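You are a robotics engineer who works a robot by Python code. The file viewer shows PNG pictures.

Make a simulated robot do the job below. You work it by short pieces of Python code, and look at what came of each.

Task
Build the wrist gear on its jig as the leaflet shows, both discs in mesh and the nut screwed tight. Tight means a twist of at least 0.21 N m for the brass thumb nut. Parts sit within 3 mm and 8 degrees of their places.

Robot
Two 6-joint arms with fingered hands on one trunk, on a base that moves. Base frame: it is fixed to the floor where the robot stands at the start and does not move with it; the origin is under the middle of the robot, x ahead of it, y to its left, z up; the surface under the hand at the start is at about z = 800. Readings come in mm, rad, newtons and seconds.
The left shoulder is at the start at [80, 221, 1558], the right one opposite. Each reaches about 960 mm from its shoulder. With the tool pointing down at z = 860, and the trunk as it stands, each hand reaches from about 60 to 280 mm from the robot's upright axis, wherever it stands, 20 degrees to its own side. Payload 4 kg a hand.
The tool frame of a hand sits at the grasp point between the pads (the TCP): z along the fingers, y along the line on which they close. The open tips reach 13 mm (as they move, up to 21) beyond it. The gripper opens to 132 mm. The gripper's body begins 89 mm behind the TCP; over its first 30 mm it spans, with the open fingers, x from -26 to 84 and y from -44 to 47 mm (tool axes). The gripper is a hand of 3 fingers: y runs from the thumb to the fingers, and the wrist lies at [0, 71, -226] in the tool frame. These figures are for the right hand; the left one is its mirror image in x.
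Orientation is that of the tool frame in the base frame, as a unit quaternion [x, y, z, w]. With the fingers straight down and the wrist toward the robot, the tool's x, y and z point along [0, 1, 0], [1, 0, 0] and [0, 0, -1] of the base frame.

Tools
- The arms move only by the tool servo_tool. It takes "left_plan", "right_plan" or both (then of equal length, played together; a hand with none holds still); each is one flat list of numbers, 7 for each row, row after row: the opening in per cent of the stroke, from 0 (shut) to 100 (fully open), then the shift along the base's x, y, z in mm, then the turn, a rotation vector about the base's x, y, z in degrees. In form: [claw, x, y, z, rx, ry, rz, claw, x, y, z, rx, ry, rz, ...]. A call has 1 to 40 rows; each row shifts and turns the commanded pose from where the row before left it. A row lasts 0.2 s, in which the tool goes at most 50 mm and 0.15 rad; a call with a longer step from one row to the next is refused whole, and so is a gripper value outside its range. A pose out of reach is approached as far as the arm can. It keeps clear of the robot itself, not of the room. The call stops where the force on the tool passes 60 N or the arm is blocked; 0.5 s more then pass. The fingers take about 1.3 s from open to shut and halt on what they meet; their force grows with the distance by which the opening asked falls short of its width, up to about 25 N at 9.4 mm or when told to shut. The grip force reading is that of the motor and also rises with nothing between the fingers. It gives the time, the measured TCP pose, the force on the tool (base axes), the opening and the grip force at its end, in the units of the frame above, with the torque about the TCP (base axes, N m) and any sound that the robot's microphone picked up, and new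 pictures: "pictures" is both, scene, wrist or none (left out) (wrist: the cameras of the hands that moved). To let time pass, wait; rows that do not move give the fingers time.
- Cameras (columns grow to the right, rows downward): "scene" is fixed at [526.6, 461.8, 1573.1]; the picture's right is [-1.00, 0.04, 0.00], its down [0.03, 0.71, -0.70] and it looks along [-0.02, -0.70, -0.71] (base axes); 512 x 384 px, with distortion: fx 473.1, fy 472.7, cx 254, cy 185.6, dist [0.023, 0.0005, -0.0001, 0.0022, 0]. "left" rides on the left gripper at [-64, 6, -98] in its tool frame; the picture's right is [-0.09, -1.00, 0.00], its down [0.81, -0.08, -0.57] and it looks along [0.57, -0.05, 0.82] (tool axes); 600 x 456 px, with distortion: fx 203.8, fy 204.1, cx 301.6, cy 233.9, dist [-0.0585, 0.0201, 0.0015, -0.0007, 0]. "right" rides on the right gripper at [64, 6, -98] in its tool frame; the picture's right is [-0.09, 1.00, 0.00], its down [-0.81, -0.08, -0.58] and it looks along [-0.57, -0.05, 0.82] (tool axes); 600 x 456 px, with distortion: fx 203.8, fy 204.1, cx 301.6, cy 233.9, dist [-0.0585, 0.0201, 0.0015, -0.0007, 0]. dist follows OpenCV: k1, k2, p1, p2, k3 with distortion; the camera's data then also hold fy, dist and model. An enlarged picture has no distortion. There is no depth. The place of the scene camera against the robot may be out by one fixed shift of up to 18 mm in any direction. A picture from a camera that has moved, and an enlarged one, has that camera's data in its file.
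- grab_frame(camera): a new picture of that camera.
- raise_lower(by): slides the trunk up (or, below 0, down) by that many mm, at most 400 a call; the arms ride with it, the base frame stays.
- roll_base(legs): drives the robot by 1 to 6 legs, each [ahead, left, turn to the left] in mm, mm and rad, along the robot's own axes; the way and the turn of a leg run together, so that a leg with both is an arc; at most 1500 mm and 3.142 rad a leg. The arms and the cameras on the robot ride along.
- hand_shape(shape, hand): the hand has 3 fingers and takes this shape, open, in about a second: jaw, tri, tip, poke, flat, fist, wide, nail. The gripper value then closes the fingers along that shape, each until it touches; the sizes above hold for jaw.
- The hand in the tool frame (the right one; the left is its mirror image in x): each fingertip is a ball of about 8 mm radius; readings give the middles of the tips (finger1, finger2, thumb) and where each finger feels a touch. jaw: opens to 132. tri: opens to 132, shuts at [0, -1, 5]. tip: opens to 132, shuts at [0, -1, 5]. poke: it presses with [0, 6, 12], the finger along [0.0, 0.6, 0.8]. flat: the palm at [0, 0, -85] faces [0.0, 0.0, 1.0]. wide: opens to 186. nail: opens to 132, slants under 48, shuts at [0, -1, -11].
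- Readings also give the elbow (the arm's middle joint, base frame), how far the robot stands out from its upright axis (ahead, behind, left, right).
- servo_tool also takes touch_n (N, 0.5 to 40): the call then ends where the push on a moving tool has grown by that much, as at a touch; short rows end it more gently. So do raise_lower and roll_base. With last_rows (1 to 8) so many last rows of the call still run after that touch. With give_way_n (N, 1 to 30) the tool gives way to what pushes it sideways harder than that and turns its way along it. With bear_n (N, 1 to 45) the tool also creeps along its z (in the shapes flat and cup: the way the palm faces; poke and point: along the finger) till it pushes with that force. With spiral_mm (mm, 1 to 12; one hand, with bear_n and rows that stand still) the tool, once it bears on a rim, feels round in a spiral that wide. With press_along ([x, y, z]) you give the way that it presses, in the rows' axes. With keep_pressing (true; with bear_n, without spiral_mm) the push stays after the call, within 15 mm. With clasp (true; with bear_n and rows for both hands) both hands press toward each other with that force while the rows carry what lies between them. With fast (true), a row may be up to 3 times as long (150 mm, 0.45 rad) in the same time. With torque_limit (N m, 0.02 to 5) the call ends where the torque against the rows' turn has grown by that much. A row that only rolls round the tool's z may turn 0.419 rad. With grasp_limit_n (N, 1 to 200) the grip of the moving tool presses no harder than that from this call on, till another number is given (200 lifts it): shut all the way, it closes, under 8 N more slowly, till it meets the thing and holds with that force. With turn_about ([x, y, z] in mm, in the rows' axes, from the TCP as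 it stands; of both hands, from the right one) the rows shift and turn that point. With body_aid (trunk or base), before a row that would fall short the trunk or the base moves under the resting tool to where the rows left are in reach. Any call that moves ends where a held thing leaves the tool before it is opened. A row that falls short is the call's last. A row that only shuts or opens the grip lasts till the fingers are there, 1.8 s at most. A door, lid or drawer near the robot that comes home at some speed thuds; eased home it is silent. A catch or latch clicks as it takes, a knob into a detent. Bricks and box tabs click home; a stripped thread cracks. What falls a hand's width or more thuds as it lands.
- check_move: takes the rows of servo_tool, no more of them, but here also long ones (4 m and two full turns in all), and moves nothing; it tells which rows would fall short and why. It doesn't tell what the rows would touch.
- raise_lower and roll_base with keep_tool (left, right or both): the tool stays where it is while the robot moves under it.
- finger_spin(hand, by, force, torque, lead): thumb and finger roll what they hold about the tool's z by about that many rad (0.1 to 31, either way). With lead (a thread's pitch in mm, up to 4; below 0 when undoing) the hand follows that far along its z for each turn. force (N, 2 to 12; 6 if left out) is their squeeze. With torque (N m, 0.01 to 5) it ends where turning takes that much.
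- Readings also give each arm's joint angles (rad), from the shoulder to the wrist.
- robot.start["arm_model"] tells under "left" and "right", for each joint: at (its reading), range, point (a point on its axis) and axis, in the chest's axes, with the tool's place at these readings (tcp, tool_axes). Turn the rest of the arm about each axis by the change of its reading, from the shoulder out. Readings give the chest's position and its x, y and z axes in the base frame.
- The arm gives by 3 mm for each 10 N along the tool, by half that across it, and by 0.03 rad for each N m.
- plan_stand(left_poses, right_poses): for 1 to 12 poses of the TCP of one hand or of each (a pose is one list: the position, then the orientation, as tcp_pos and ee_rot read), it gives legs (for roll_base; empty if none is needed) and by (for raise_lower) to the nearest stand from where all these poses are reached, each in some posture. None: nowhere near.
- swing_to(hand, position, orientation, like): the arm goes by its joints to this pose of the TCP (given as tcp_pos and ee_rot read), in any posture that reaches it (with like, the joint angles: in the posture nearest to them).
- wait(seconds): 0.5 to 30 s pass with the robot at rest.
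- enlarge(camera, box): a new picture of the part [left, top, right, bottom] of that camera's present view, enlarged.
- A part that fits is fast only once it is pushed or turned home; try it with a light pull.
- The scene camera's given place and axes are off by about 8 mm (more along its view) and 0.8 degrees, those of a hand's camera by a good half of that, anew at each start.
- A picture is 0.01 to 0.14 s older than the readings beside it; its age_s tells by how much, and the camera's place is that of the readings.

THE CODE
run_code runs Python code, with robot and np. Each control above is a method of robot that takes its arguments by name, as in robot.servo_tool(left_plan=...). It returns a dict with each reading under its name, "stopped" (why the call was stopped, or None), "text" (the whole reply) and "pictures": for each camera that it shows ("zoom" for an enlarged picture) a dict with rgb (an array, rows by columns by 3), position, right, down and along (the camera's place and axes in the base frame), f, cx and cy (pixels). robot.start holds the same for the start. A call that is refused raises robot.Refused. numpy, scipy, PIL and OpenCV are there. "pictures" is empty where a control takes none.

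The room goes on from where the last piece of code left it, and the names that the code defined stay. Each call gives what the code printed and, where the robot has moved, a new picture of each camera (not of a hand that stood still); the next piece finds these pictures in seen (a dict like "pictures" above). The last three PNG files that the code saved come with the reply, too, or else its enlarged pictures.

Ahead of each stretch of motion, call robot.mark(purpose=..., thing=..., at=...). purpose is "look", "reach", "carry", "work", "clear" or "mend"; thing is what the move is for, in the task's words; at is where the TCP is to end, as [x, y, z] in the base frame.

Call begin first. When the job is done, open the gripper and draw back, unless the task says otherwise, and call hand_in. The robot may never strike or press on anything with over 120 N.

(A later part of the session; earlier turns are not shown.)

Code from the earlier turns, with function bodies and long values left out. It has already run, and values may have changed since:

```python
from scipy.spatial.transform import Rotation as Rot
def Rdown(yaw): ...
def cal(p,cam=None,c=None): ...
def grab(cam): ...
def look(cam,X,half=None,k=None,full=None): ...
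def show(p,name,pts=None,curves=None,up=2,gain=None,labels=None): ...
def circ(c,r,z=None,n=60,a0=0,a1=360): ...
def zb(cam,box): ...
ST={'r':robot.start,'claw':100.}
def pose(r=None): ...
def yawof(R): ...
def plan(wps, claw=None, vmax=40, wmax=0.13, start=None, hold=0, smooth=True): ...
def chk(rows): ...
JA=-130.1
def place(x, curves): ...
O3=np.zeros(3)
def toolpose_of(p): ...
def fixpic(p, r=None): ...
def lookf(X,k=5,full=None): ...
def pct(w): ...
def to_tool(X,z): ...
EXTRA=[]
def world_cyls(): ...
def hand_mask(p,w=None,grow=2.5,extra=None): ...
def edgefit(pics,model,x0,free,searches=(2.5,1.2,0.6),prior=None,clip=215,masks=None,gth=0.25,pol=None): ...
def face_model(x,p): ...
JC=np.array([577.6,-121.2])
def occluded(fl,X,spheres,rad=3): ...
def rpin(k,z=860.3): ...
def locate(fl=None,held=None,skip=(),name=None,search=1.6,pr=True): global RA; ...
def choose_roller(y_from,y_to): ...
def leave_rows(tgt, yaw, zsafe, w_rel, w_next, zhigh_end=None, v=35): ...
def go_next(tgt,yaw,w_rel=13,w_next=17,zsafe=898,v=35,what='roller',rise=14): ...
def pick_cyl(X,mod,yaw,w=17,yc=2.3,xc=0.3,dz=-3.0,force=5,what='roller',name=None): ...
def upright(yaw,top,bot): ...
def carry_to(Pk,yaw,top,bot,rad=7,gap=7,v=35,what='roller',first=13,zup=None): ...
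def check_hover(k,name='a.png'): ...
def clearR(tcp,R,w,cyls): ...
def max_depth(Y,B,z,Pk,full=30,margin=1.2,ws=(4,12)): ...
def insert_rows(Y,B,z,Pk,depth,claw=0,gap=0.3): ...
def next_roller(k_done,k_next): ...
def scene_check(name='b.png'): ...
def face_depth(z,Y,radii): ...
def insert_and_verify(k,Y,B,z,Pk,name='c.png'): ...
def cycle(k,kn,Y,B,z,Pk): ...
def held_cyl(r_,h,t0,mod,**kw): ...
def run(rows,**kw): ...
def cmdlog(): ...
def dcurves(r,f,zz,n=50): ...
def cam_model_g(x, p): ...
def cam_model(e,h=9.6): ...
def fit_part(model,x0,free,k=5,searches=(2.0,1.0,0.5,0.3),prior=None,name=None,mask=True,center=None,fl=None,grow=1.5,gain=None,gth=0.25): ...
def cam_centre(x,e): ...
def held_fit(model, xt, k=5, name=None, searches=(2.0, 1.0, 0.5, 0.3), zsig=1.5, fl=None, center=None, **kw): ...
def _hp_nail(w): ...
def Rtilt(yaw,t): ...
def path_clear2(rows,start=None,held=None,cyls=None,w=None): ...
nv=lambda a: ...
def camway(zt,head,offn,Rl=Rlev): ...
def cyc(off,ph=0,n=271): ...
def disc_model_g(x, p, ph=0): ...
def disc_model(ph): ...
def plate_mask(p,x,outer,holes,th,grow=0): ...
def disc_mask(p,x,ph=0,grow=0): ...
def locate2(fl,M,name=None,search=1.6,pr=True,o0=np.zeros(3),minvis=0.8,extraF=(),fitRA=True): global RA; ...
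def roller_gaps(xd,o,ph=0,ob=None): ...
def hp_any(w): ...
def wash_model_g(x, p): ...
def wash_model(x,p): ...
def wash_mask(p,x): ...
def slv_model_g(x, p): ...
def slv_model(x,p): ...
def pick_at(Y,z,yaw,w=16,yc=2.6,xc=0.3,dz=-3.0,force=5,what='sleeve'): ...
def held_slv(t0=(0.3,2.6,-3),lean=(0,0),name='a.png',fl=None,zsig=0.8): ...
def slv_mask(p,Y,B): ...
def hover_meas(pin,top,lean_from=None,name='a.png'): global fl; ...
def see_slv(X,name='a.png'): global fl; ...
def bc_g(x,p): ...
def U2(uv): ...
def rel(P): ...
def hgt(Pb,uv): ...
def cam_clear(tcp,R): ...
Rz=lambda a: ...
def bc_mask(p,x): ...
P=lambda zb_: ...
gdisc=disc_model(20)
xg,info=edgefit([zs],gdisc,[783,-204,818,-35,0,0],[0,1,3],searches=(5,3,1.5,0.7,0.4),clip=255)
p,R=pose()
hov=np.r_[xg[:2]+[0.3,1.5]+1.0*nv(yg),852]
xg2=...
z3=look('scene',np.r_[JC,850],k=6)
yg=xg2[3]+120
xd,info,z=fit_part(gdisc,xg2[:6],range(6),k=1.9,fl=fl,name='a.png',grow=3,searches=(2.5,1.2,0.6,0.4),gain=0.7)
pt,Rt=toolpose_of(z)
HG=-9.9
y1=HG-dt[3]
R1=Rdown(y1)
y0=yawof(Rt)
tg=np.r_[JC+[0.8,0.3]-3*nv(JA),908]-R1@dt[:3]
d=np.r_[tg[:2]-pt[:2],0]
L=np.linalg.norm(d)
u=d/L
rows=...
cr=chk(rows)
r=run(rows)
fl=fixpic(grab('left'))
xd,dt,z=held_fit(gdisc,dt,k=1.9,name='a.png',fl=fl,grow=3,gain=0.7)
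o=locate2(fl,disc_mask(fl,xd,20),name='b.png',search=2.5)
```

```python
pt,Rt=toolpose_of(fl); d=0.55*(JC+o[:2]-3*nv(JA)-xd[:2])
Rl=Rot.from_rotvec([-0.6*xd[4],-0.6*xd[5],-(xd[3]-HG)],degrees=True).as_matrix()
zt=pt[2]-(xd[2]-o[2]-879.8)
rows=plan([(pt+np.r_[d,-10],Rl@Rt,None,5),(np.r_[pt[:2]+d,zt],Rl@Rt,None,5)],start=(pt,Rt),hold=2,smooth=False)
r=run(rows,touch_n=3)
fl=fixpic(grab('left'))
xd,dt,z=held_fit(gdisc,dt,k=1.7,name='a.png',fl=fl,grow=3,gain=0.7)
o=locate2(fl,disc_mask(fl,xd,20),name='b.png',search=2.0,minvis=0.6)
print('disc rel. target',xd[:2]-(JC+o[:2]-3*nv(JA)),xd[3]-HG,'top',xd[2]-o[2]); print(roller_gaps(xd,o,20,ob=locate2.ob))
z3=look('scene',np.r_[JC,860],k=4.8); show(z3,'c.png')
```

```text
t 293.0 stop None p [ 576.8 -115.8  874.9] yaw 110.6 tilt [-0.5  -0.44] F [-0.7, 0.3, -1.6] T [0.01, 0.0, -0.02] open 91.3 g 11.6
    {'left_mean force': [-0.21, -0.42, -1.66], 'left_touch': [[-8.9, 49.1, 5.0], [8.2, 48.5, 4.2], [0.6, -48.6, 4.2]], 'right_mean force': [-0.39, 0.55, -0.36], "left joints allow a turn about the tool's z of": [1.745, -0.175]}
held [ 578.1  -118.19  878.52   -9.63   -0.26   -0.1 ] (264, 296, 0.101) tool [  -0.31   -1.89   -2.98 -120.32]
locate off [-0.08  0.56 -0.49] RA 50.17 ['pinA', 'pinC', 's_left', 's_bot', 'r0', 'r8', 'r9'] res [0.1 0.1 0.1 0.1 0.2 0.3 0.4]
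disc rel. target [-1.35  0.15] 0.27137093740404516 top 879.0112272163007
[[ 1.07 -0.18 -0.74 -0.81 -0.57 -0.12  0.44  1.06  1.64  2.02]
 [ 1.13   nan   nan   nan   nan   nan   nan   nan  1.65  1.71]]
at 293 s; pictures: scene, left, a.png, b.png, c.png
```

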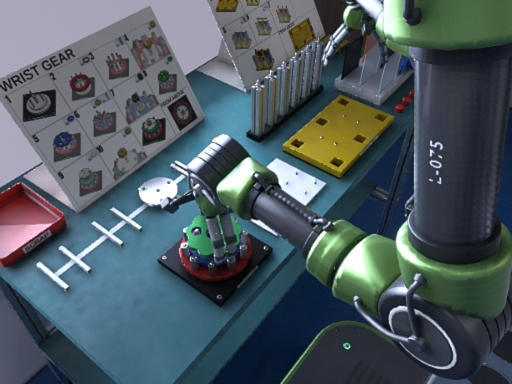

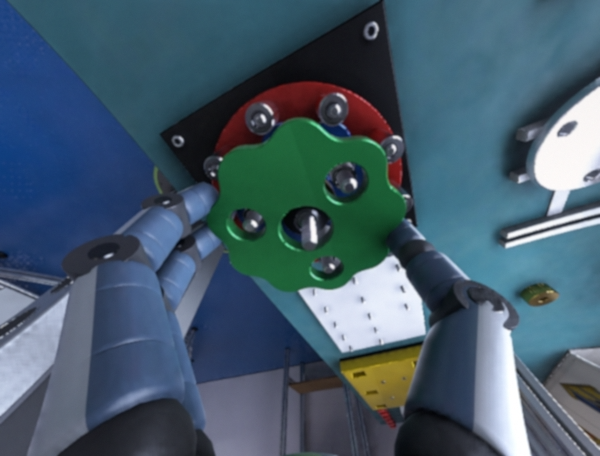

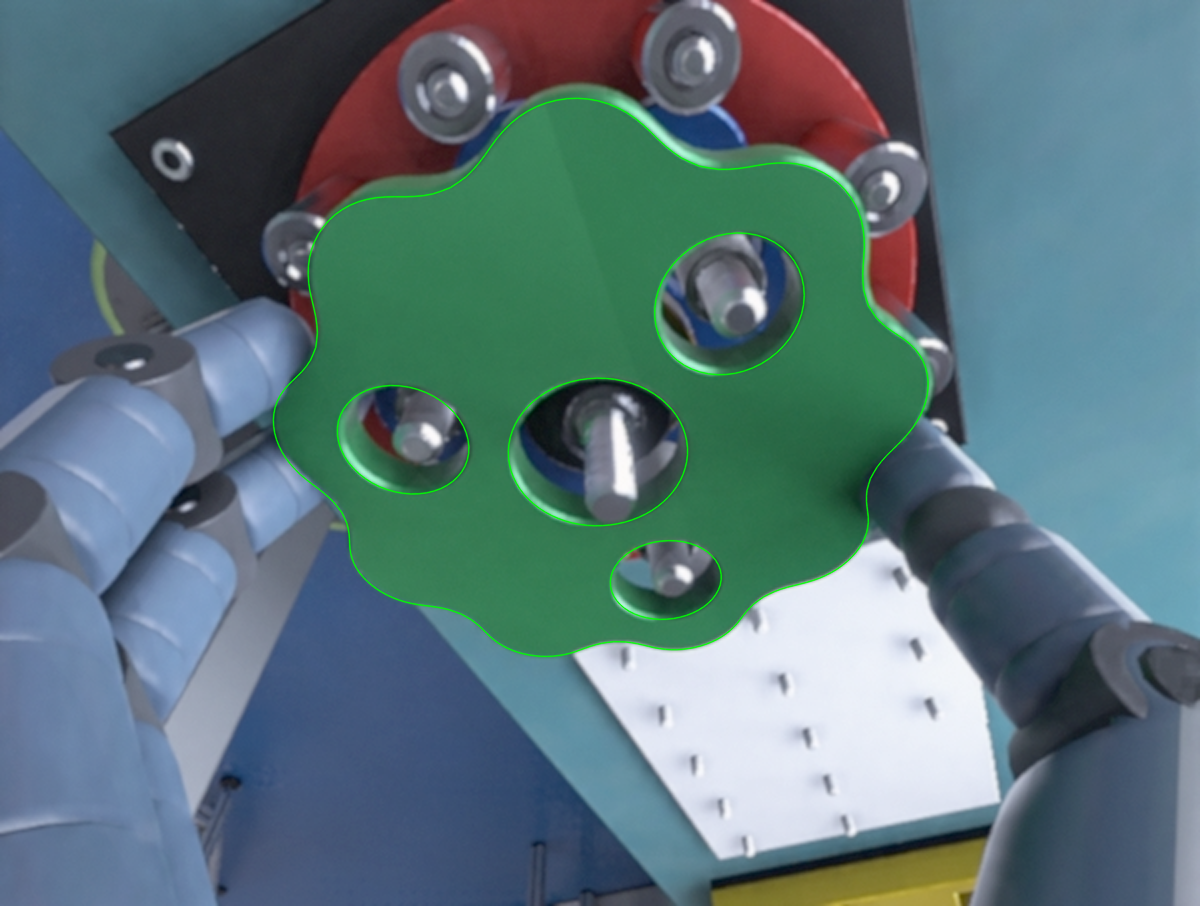

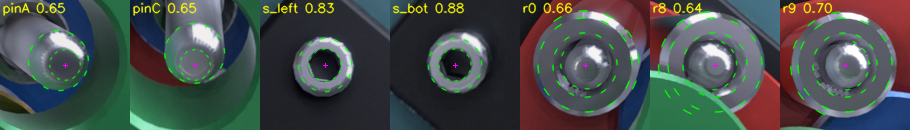

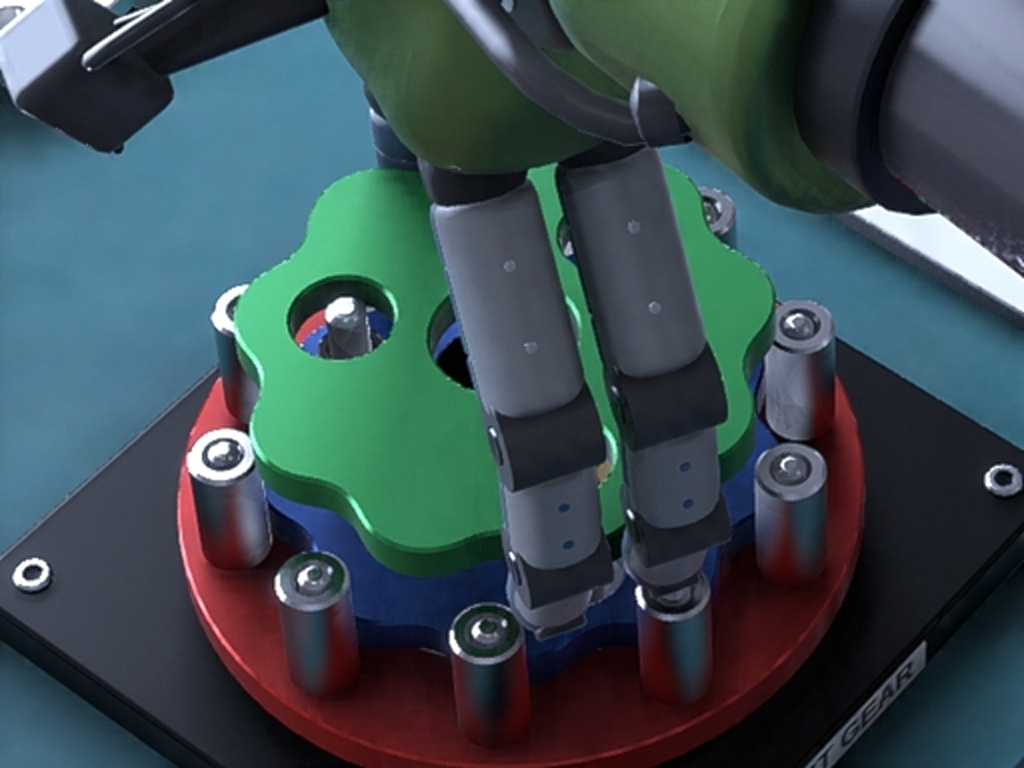

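```python
c=ST['claw']
rows=[[c,0.85,-0.1,-1.0,0.15,0.05,-0.2],[c,0,0,-1,0,0,0],[c,0,0,-1,0,0,0],[c,0,0,-1,0,0,0],[c,0,0,-0.7,0,0,0],[c,0,0,0,0,0,0]]
r=run(rows,touch_n=2)
fl=fixpic(grab('left'))
xd,dt,z=held_fit(gdisc,dt,k=1.7,name='a.png',fl=fl,grow=3,gain=0.7)
o=locate2(fl,disc_mask(fl,xd,20),name='b.png',search=2.0,minvis=0.6)
print('disc rel. target',xd[:2]-(JC+o[:2]-3*nv(JA)),xd[3]-HG,'top',xd[2]-o[2]); print(roller_gaps(xd,o,20,ob=locate2.ob))
z3=lookf(xd[:3]-[0,0,6],k=5,full=fl); show(z3,'c.png',gain=0.55)
```

```text
t 294.4 stop None p [ 578.9 -117.2  872.1] yaw 110.6 tilt [-0.5  -0.44] F [0.4, 0.0, -0.4] T [0.07, 0.07, 0.02] open 91.2 g 12.0
    {'left_touch': [[-9.1, 49.9, 5.1], [9.0, 51.6, 7.0], [1.5, -48.5, 4.2]], "left joints allow a turn about the tool's z of": [1.745, -0.175]}
held [ 580.25 -117.89  875.77   -9.71   -0.26   -0.06] (263, 284, 0.096) tool [  -0.3    -1.76   -3.05 -120.33]
locate off [0.97 0.43 0.24] RA 50.15 ['s_left', 's_bot', 'r0', 'r8', 'r9'] res [0.1 0.  0.2 0.3 0.4]
disc rel. target [-0.25  0.59] 0.1885417116950716 top 875.5280153882906
[[ 0.24 -0.09  0.06  0.33  0.62  0.9   1.12  1.26  1.27  1.01]
 [ 0.34   nan   nan   nan   nan   nan   nan   nan  1.25  0.68]]
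at 294 s; pictures: scene, left, a.png, b.png, c.png
```

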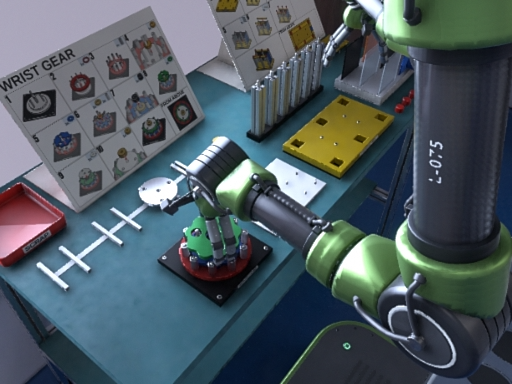

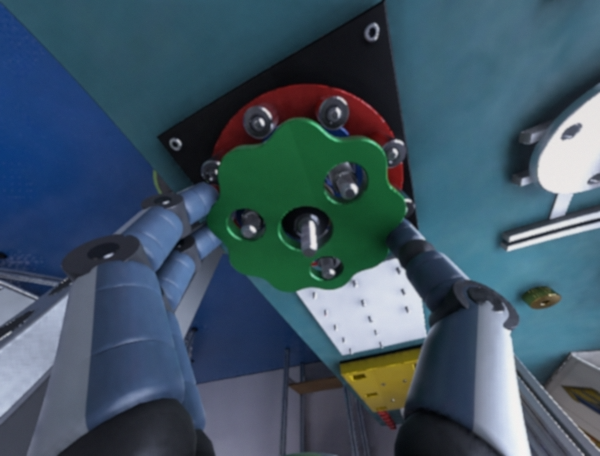

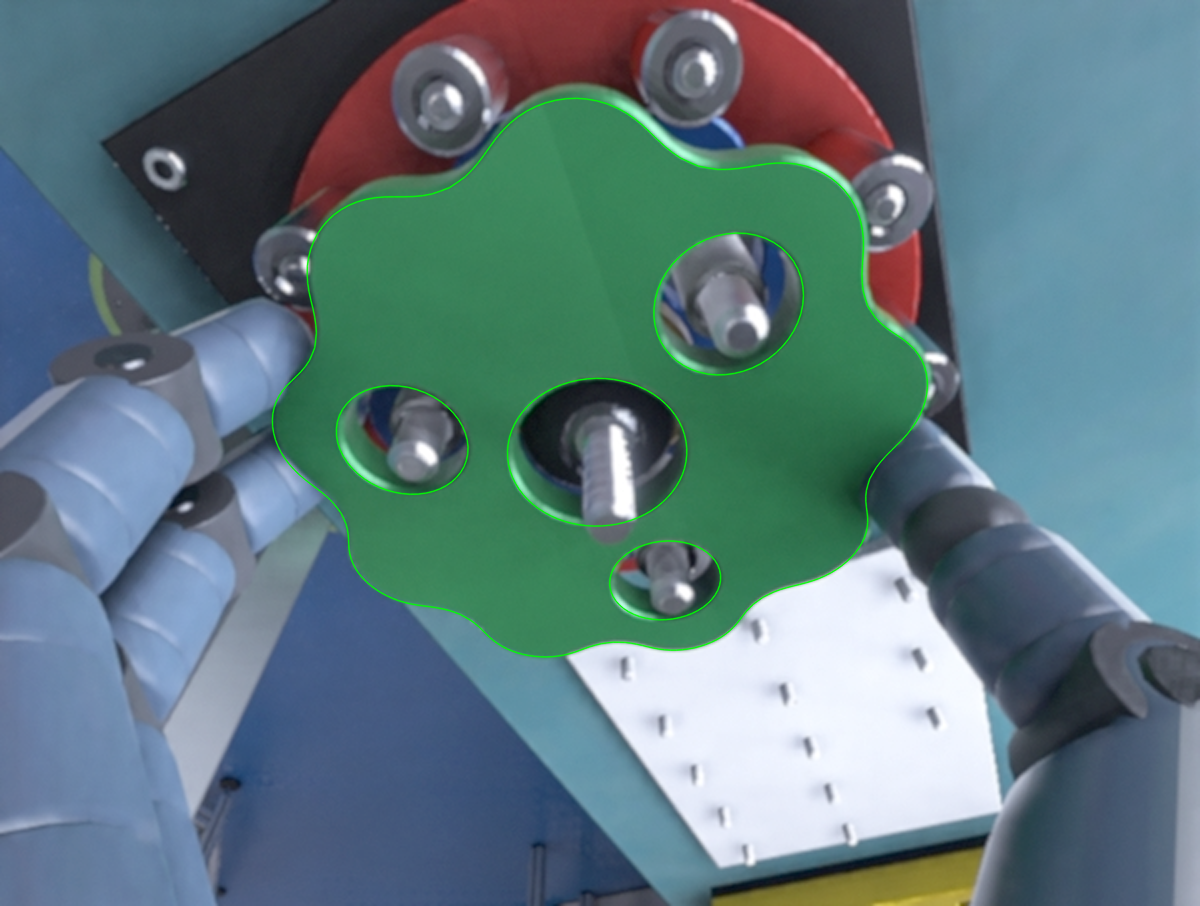

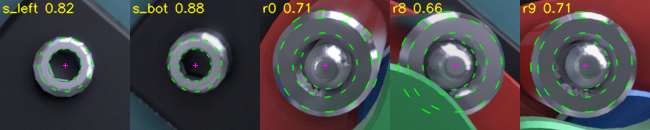

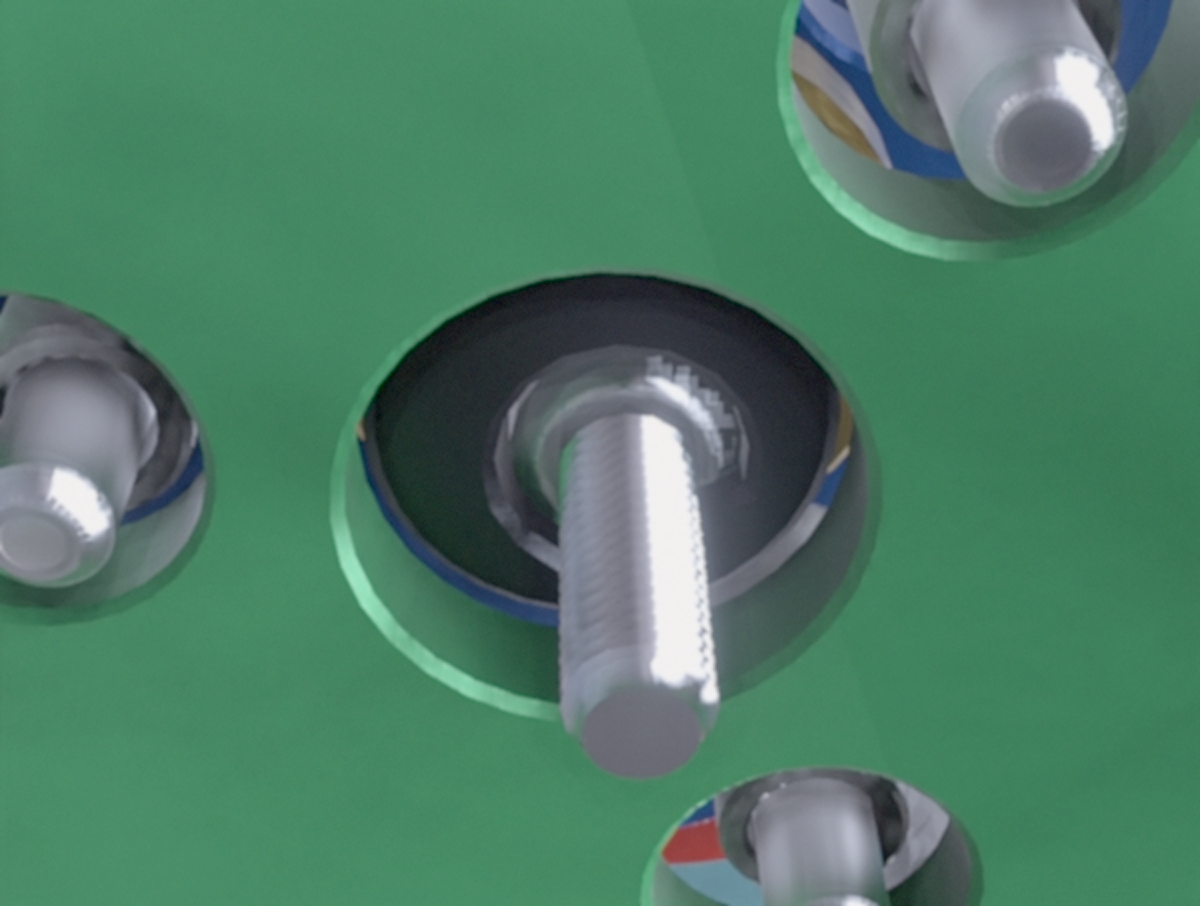

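```python
p,R=pose()
robot.mark(purpose='clear',thing='green disc',at=[float(v) for v in p])
r=run([[pct(102),0,0,0.3,0,0,0]])
fl=fixpic(grab('left'))
o=locate2(fl,np.zeros((456,600),bool),search=2.0)
xx,info,z=fit_part(gdisc,[*(JC+o[:2]-3*nv(JA)),857.8+o[2],HG,0,0],range(6),k=1.8,fl=fl,searches=(1.5,0.8,0.5,0.3),name='a.png',gain=0.7); print(xx,info,'rel',xx[:3]-o-np.r_[JC-3*nv(JA),0])
z3=look('scene',np.r_[JC,850],k=4.8); show(z3,'c.png')
```

```text
t 295.6 stop None p [ 578.8 -117.2  871.7] yaw 110.6 tilt [-0.5  -0.44] F [-0.3, -0.9, -0.3] T [0.0, 0.01, 0.03] open 103.6 g 0.1
    {"left joints allow a turn about the tool's z of": [1.745, -0.175]}
locate off [1.03 0.33 0.5 ] RA 49.97 ['pinB', 'pinA', 'pinC', 'shaft', 's_left', 's_bot', 's_right', 'r0', 'r1', 'r3', 'r4', 'r5', 'r6', 'r8', 'r9'] res [0.1 0.1 0.1 0.3 0.2 0.1 0.2 0.2 0.2 0.3 0.  0.  0.1 0.3 0.5]
[ 580.8  -118.62  858.75   -9.69    0.29   -0.44] (217, 262, 0.12) rel [  0.24  -0.04 858.24]
at 296 s; pictures: scene, left, a.png, c.png
```

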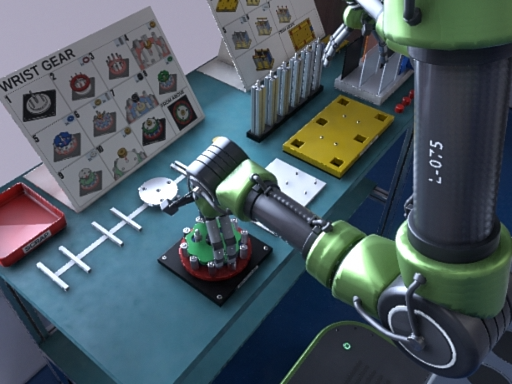

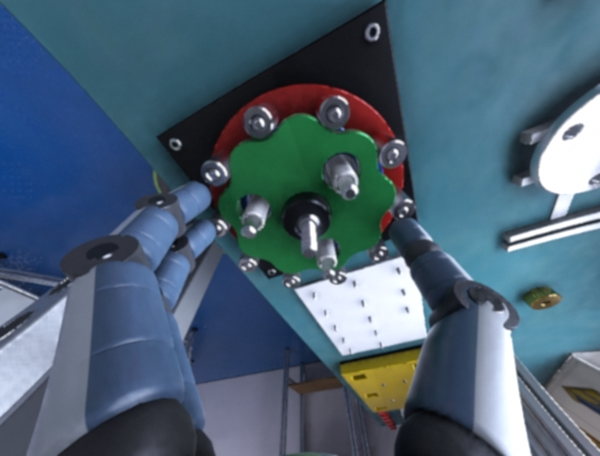

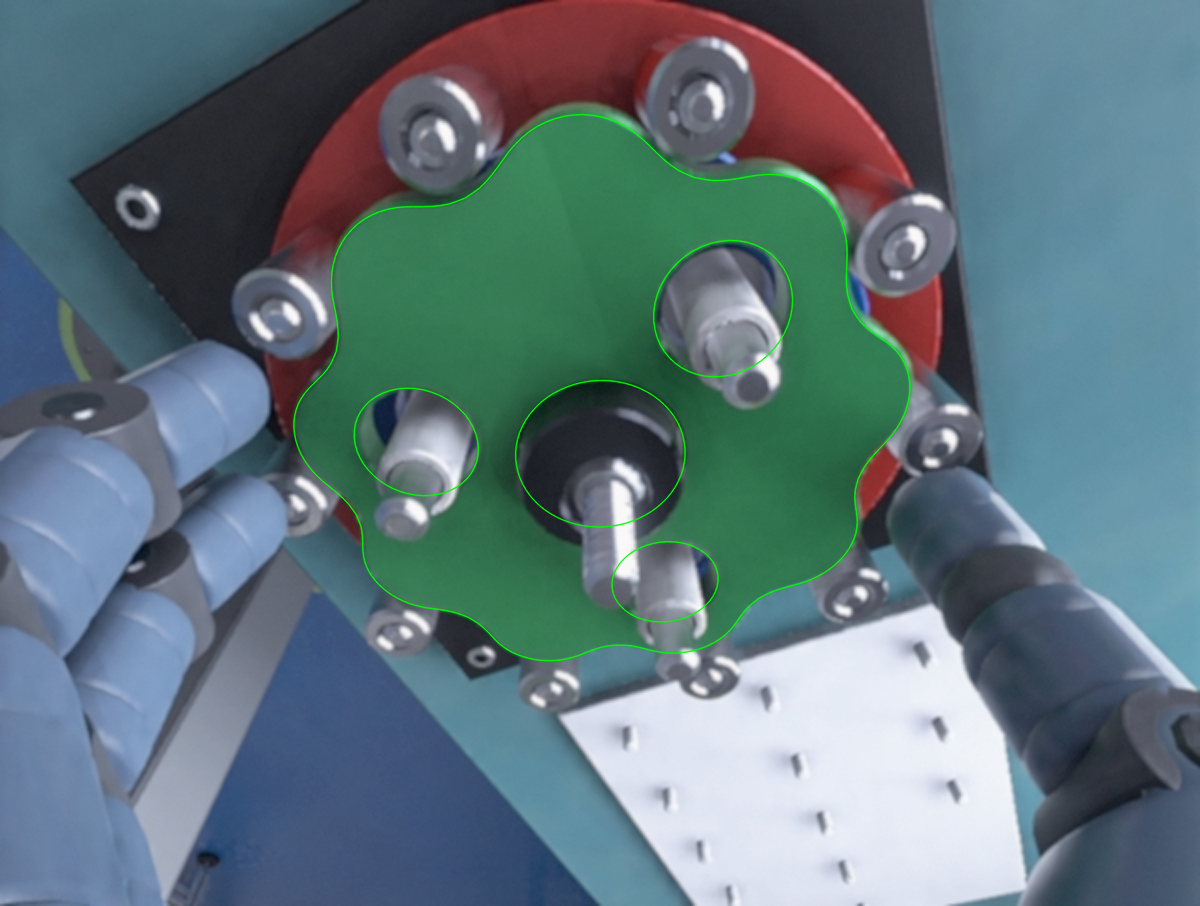

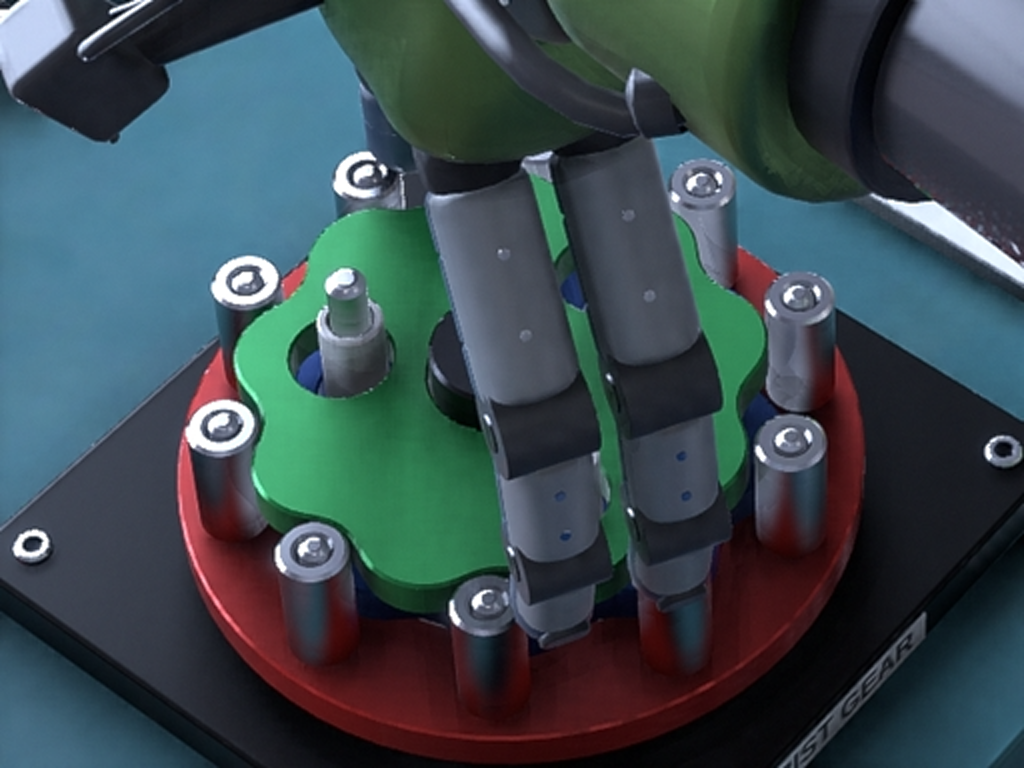

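```python
def cover_model_g(x,p):
    # top centre(3), hole heading, tx,ty, Rface, rc, rh, Rh, th
    R=(Rot.from_rotvec([x[4],x[5],0],degrees=True)*Rot.from_euler('z',x[3],degrees=True)).as_matrix(); Cl=(cal(p)['position']-x[:3])@R; az=np.degrees(np.arctan2(Cl[1],Cl[0]))
    cs=[circ(O3,x[6],0,n=120),circ(O3,x[7],0,n=30)]+[circ(np.r_[x[9]*nv(120*k),0],x[8],0,n=30) for k in range(3)]+[circ(O3,x[6]+0.7,-(x[10]-0.7),n=50,a0=az-55,a1=az+55)]
    return place(x,cs)
zs=look('scene',[705,-294,818],k=6)
xk,info=edgefit([zs],cover_model_g,[705,-294,817,-10,0,0,42,5.3,5.3,32,8],[0,1,3],searches=(5,3,1.5),clip=255); print(xk,info)
xk,info=edgefit([zs],cover_model_g,xk,[0,1,3,6,7,8,9,10],searches=(1.5,0.8,0.4),clip=255); print(xk,info)
show(zs,'a.png',curves=cover_model_g(xk,zs))
z2=lookf(xk[:3],k=3.2,full=fl); show(z2,'b.png',curves=cover_model_g(xk,z2))
z=zb('scene',[72,110,172,205]); show(z,'c.png',gain=0.7)
```

```text
[ 705.6  -294.81  817.    -10.13    0.      0.     42.      5.3     5.3    32.      8.  ] (74, 211, 0.163)
[ 705.58 -294.75  817.    -10.08    0.      0.     41.5     5.17    5.03   32.08    6.88] (204, 219, 0.076)
at 296 s; pictures: a.png, b.png, c.png
```

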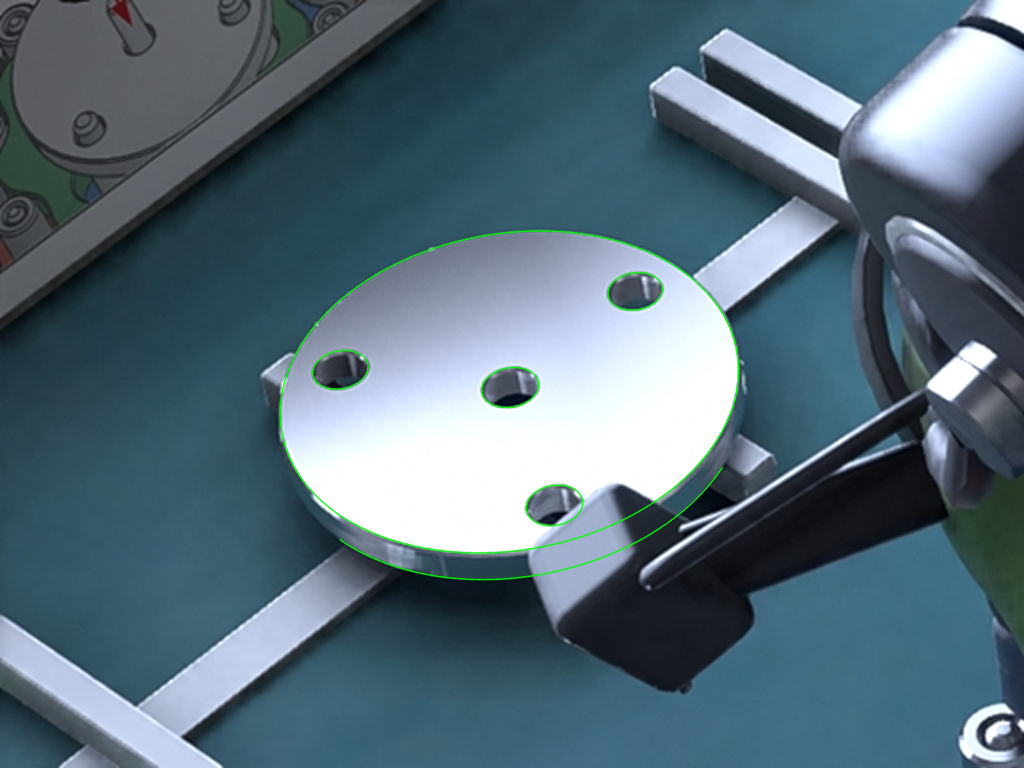

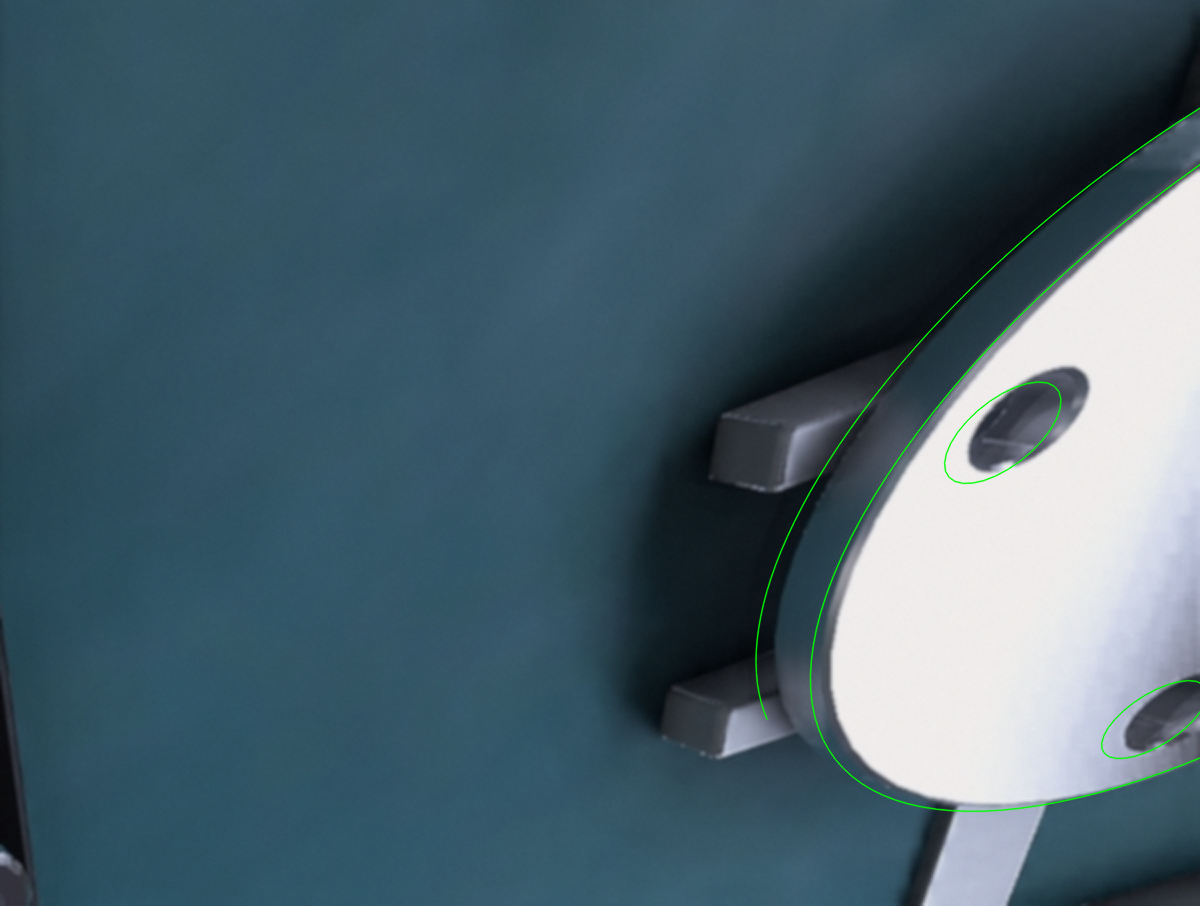

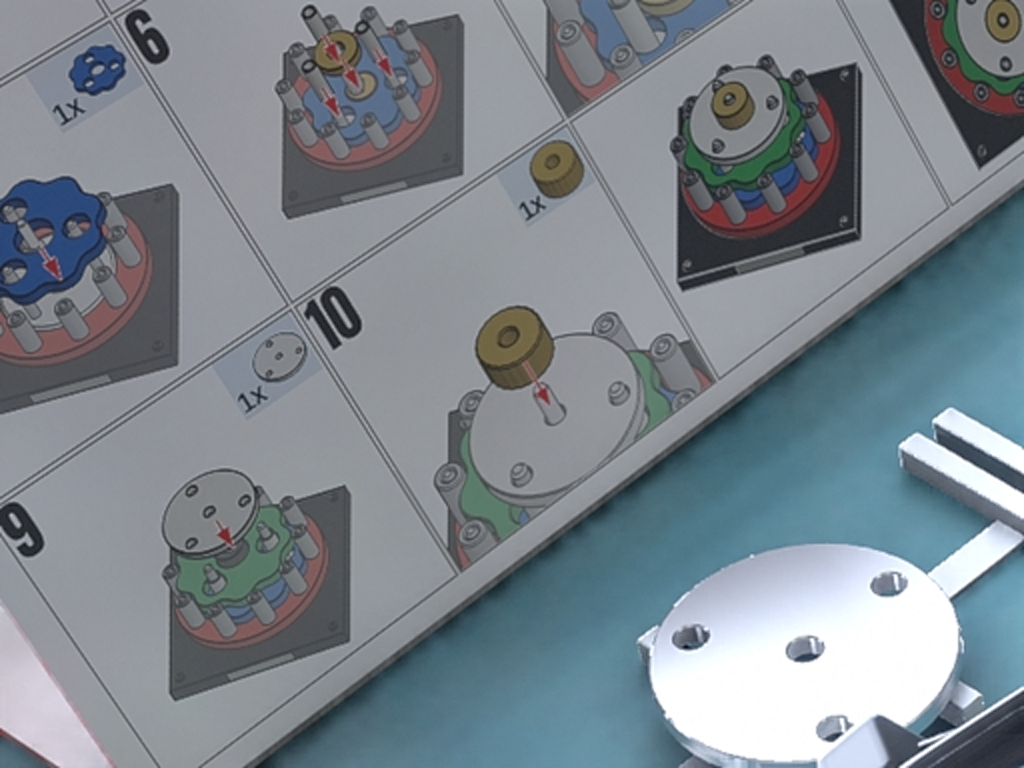

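```python
EXTRA.append([*(JC-3*nv(JA)),858,53])
p,R=pose(); yk=82
hov=np.r_[xk[:2]+[0.8,0.8]+1.5*nv(yk),848]
d=np.r_[hov[:2]-p[:2],0]; L=np.linalg.norm(d); u=d/L
rows=plan([(p+[0,0,14],R,pct(103),12),(np.r_[(p+u*8)[:2],908],108,pct(103),24),(np.r_[(p+u*100)[:2],908],96,pct(100),36),(np.r_[(hov-u*14)[:2],860],yk,pct(96),36),(hov,yk,pct(96),14)],hold=2)
print(len(rows),path_clear2(rows)); cr=chk(rows); assert 'every row is in reach' in cr['text']
robot.mark(purpose='reach',thing='steel cover',at=[float(xk[0]),float(xk[1]),816.0])
r=run(rows)
fl=fixpic(grab('left'))
KP=[41.4,5.15,5.05,32.03,7.0]
def cover_model(x,p): return cover_model_g(np.r_[x[:6],KP],p)
xk2,info,z=fit_part(cover_model,[*(xk[:2]+[0.8,0.8]),818,xk[3],0,0],range(4),k=2.8,fl=fl,grow=3,searches=(3.5,2,1,0.5),gain=0.7,gth=0.15); print(xk2,info)
xk3,info=edgefit([z],cover_model_g,np.r_[xk2[:6],KP],[0,1,2,3,4,5,6,7,8,10],searches=(0.8,0.5,0.3),clip=255,masks=[hand_mask(z,grow=3)],gth=0.15); print(xk3,info,to_tool(xk3[:3],z))
show(z,'a.png',curves=cover_model_g(xk3,z),gain=0.7)
z3=look('scene',np.r_[JC,850],k=6); show(z3,'c.png')
```

```text
13 [-1.  7. 17. 13. 10. 14. 25. 34. 60. 84. 92. 95. 95.]
every row is in reach
left fingertips at the last pose, as now bent (base frame): [[727.0, -235.0, 843.0], [704.0, -230.0, 842.0], [698.0, -351.0, 843.0]]
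t 298.3 stop None p [ 708.8 -291.3  847.6] yaw 82.0 tilt [0.37 0.43] F [-0.9, 0.0, 0.4] T [-0.03, 0.0, 0.0] open 96.3 g 0.1
    {'left_mean force': [0.3, -0.31, 0.15], 'right_mean force': [0.05, -0.02, -0.23], "left joints allow a turn about the tool's z of": [1.92, -0.698]}
[ 708.19 -294.72  817.05  -10.02    0.      0.  ] (150, 172, 0.1)
[ 708.37 -294.72  817.59  -10.04   -0.12   -0.59   41.35    5.06    5.01   32.03    6.45] (168, 192, 0.091) [ 0.12 -3.54 30.41]
at 298 s; pictures: scene, left, a.png, c.png
```

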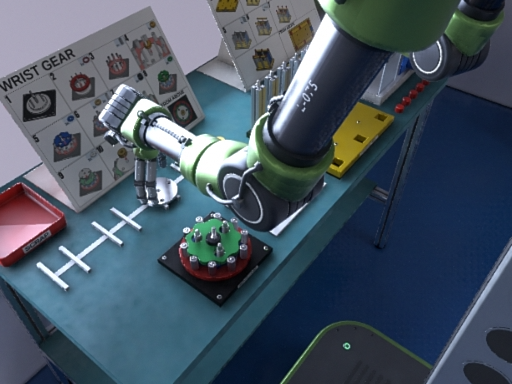

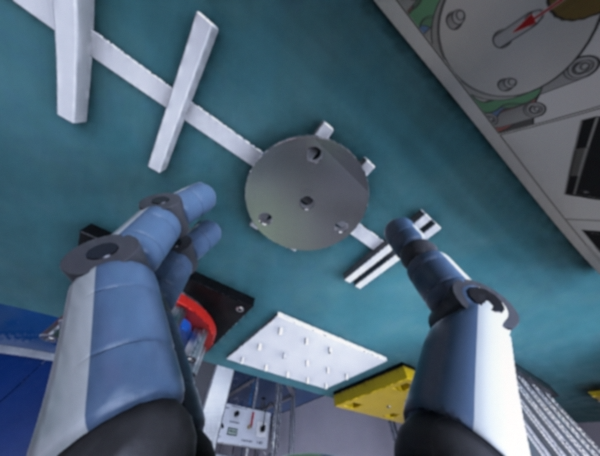

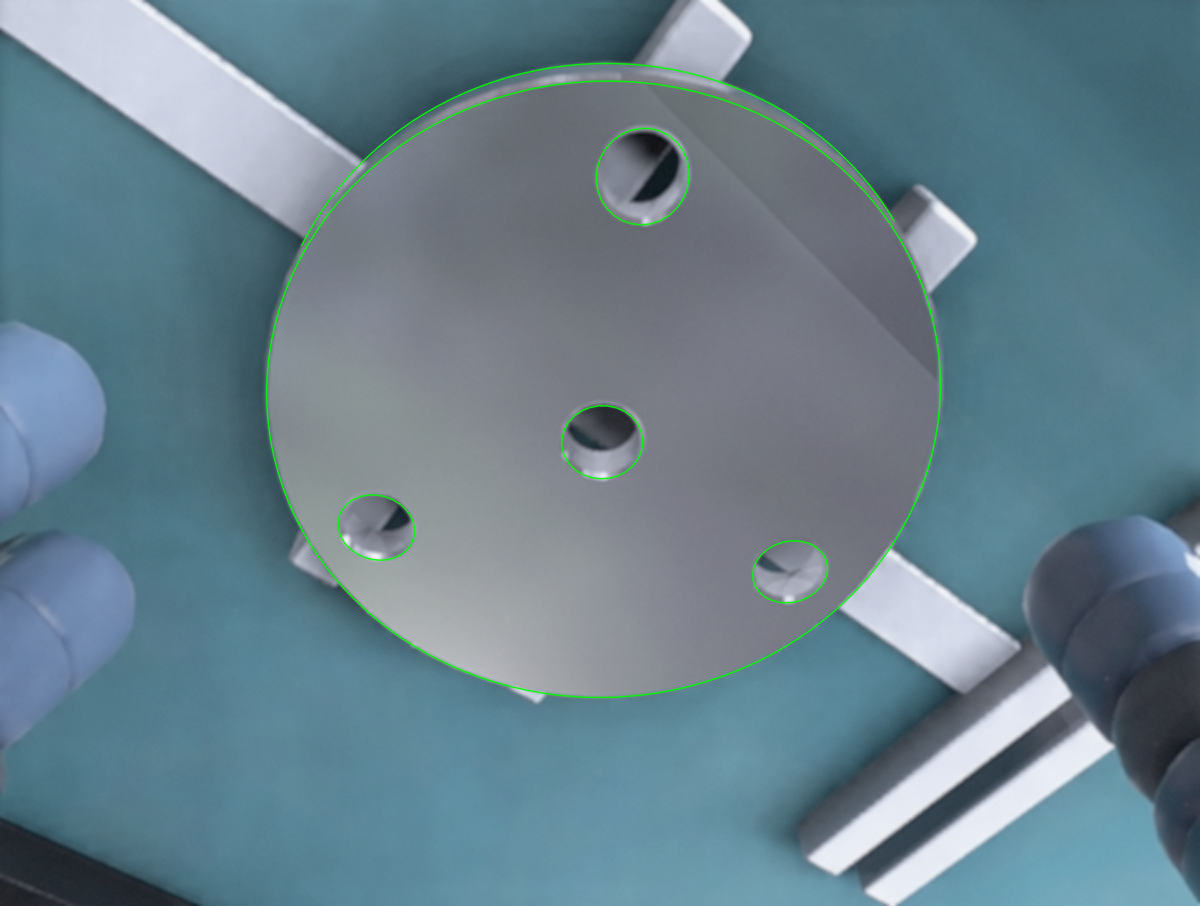

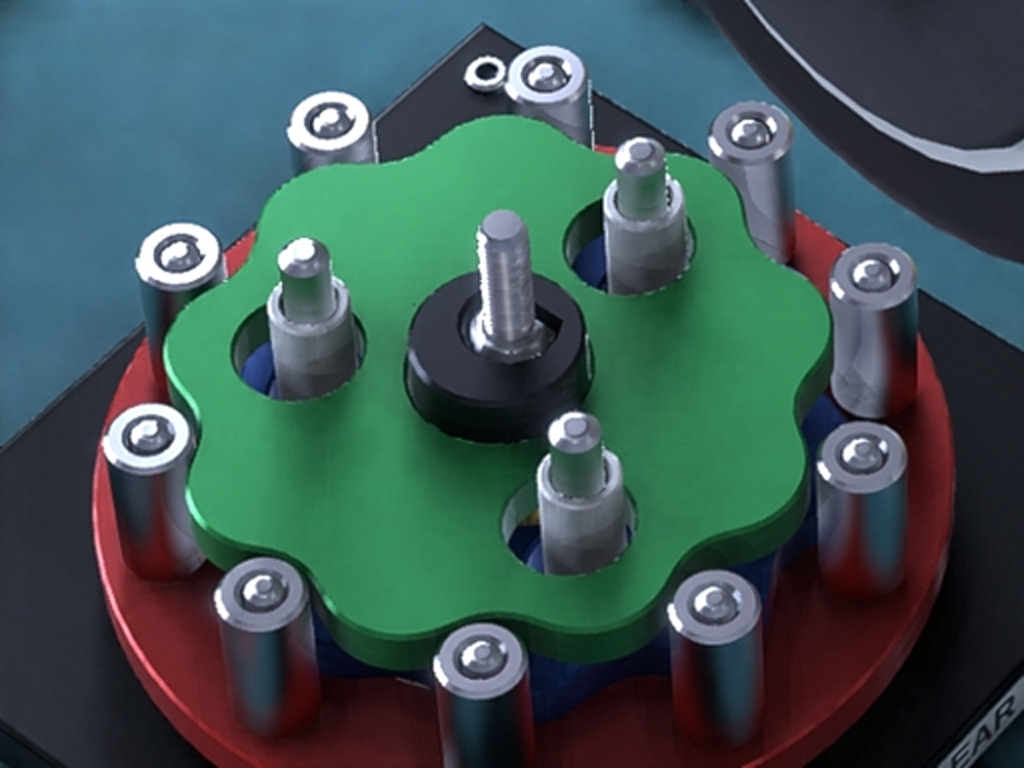

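```python
KP=[41.35,5.1,5.02,32.03,6.7]
pt,Rt=toolpose_of(z); tg=np.r_[xk3[:2]+0.5*nv(yk),816.3]
rows=plan([(np.r_[tg[:2],833],yk,pct(95),14),(tg,yk,pct(92),9)],start=(pt,Rt),hold=2,smooth=False)
r=run(rows,touch_n=4)
fl=fixpic(grab('left'))
xk4,info,z=fit_part(cover_model,xk3[:6],range(4),k=2.3,fl=fl,grow=3,searches=(2.5,1.2,0.6,0.4),gain=0.7,gth=0.15); tt=to_tool(xk4[:3],z); print(xk4,info,tt)
if r['stopped'] is None and -3.4<tt[2]<-0.3 and abs(tt[0])<2.5:
    r=run([[pct(60),0,0,0,0,0,0]],grasp_limit_n=18); print(r['left_fingertips'])
    fl=fixpic(grab('left'))
    xk4,info,z=fit_part(cover_model,xk4[:6],range(6),k=2.3,fl=fl,grow=3,searches=(2.5,1.2,0.6,0.4),gain=0.7,gth=0.15,name='a.png'); print(xk4,info,to_tool(xk4[:3],z))
```

```text
t 300.2 stop None p [ 707.8 -293.4  815.3] yaw 82.0 tilt [-0.24 -0.1 ] F [-0.6, 0.3, -0.7] T [-0.01, -0.01, -0.01] open 91.6 g 0.1
    {'left_mean force': [0.12, -0.13, -0.03], 'right_mean force': [0.2, 0.18, -0.3], "left joints allow a turn about the tool's z of": [1.222, -0.698]}
[ 708.68 -293.29  817.57  -10.12   -0.12   -0.59] (171, 185, 0.09) [-0.4   0.18 -2.01]
t 301.6 stop None p [ 708.1 -293.5  815.2] yaw 82.0 tilt [-0.24 -0.1 ] F [0.4, -0.7, 0.0] T [0.0, -0.02, -0.03] open 71.1 g 18.3
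    {'left_mean force': [-0.05, 0.12, 0.02], 'left_touch': [[-10.3, 41.2, 4.6], [9.5, 40.5, 3.7], [0.3, -41.1, 2.7]], 'right_mean force': [0.1, -0.06, 0.12], "left joints allow a turn about the tool's z of": [1.222, -0.698]}
[[-11.7, 45.6, 3.6], [12.1, 45.3, 4.4], [-0.1, -47.0, 3.5]]
[ 708.64 -294.14  818.06   -9.82    0.04   -0.37] (158, 167, 0.082) [-0.2  -0.61 -2.62]
at 302 s; pictures: scene, left, a.png
```

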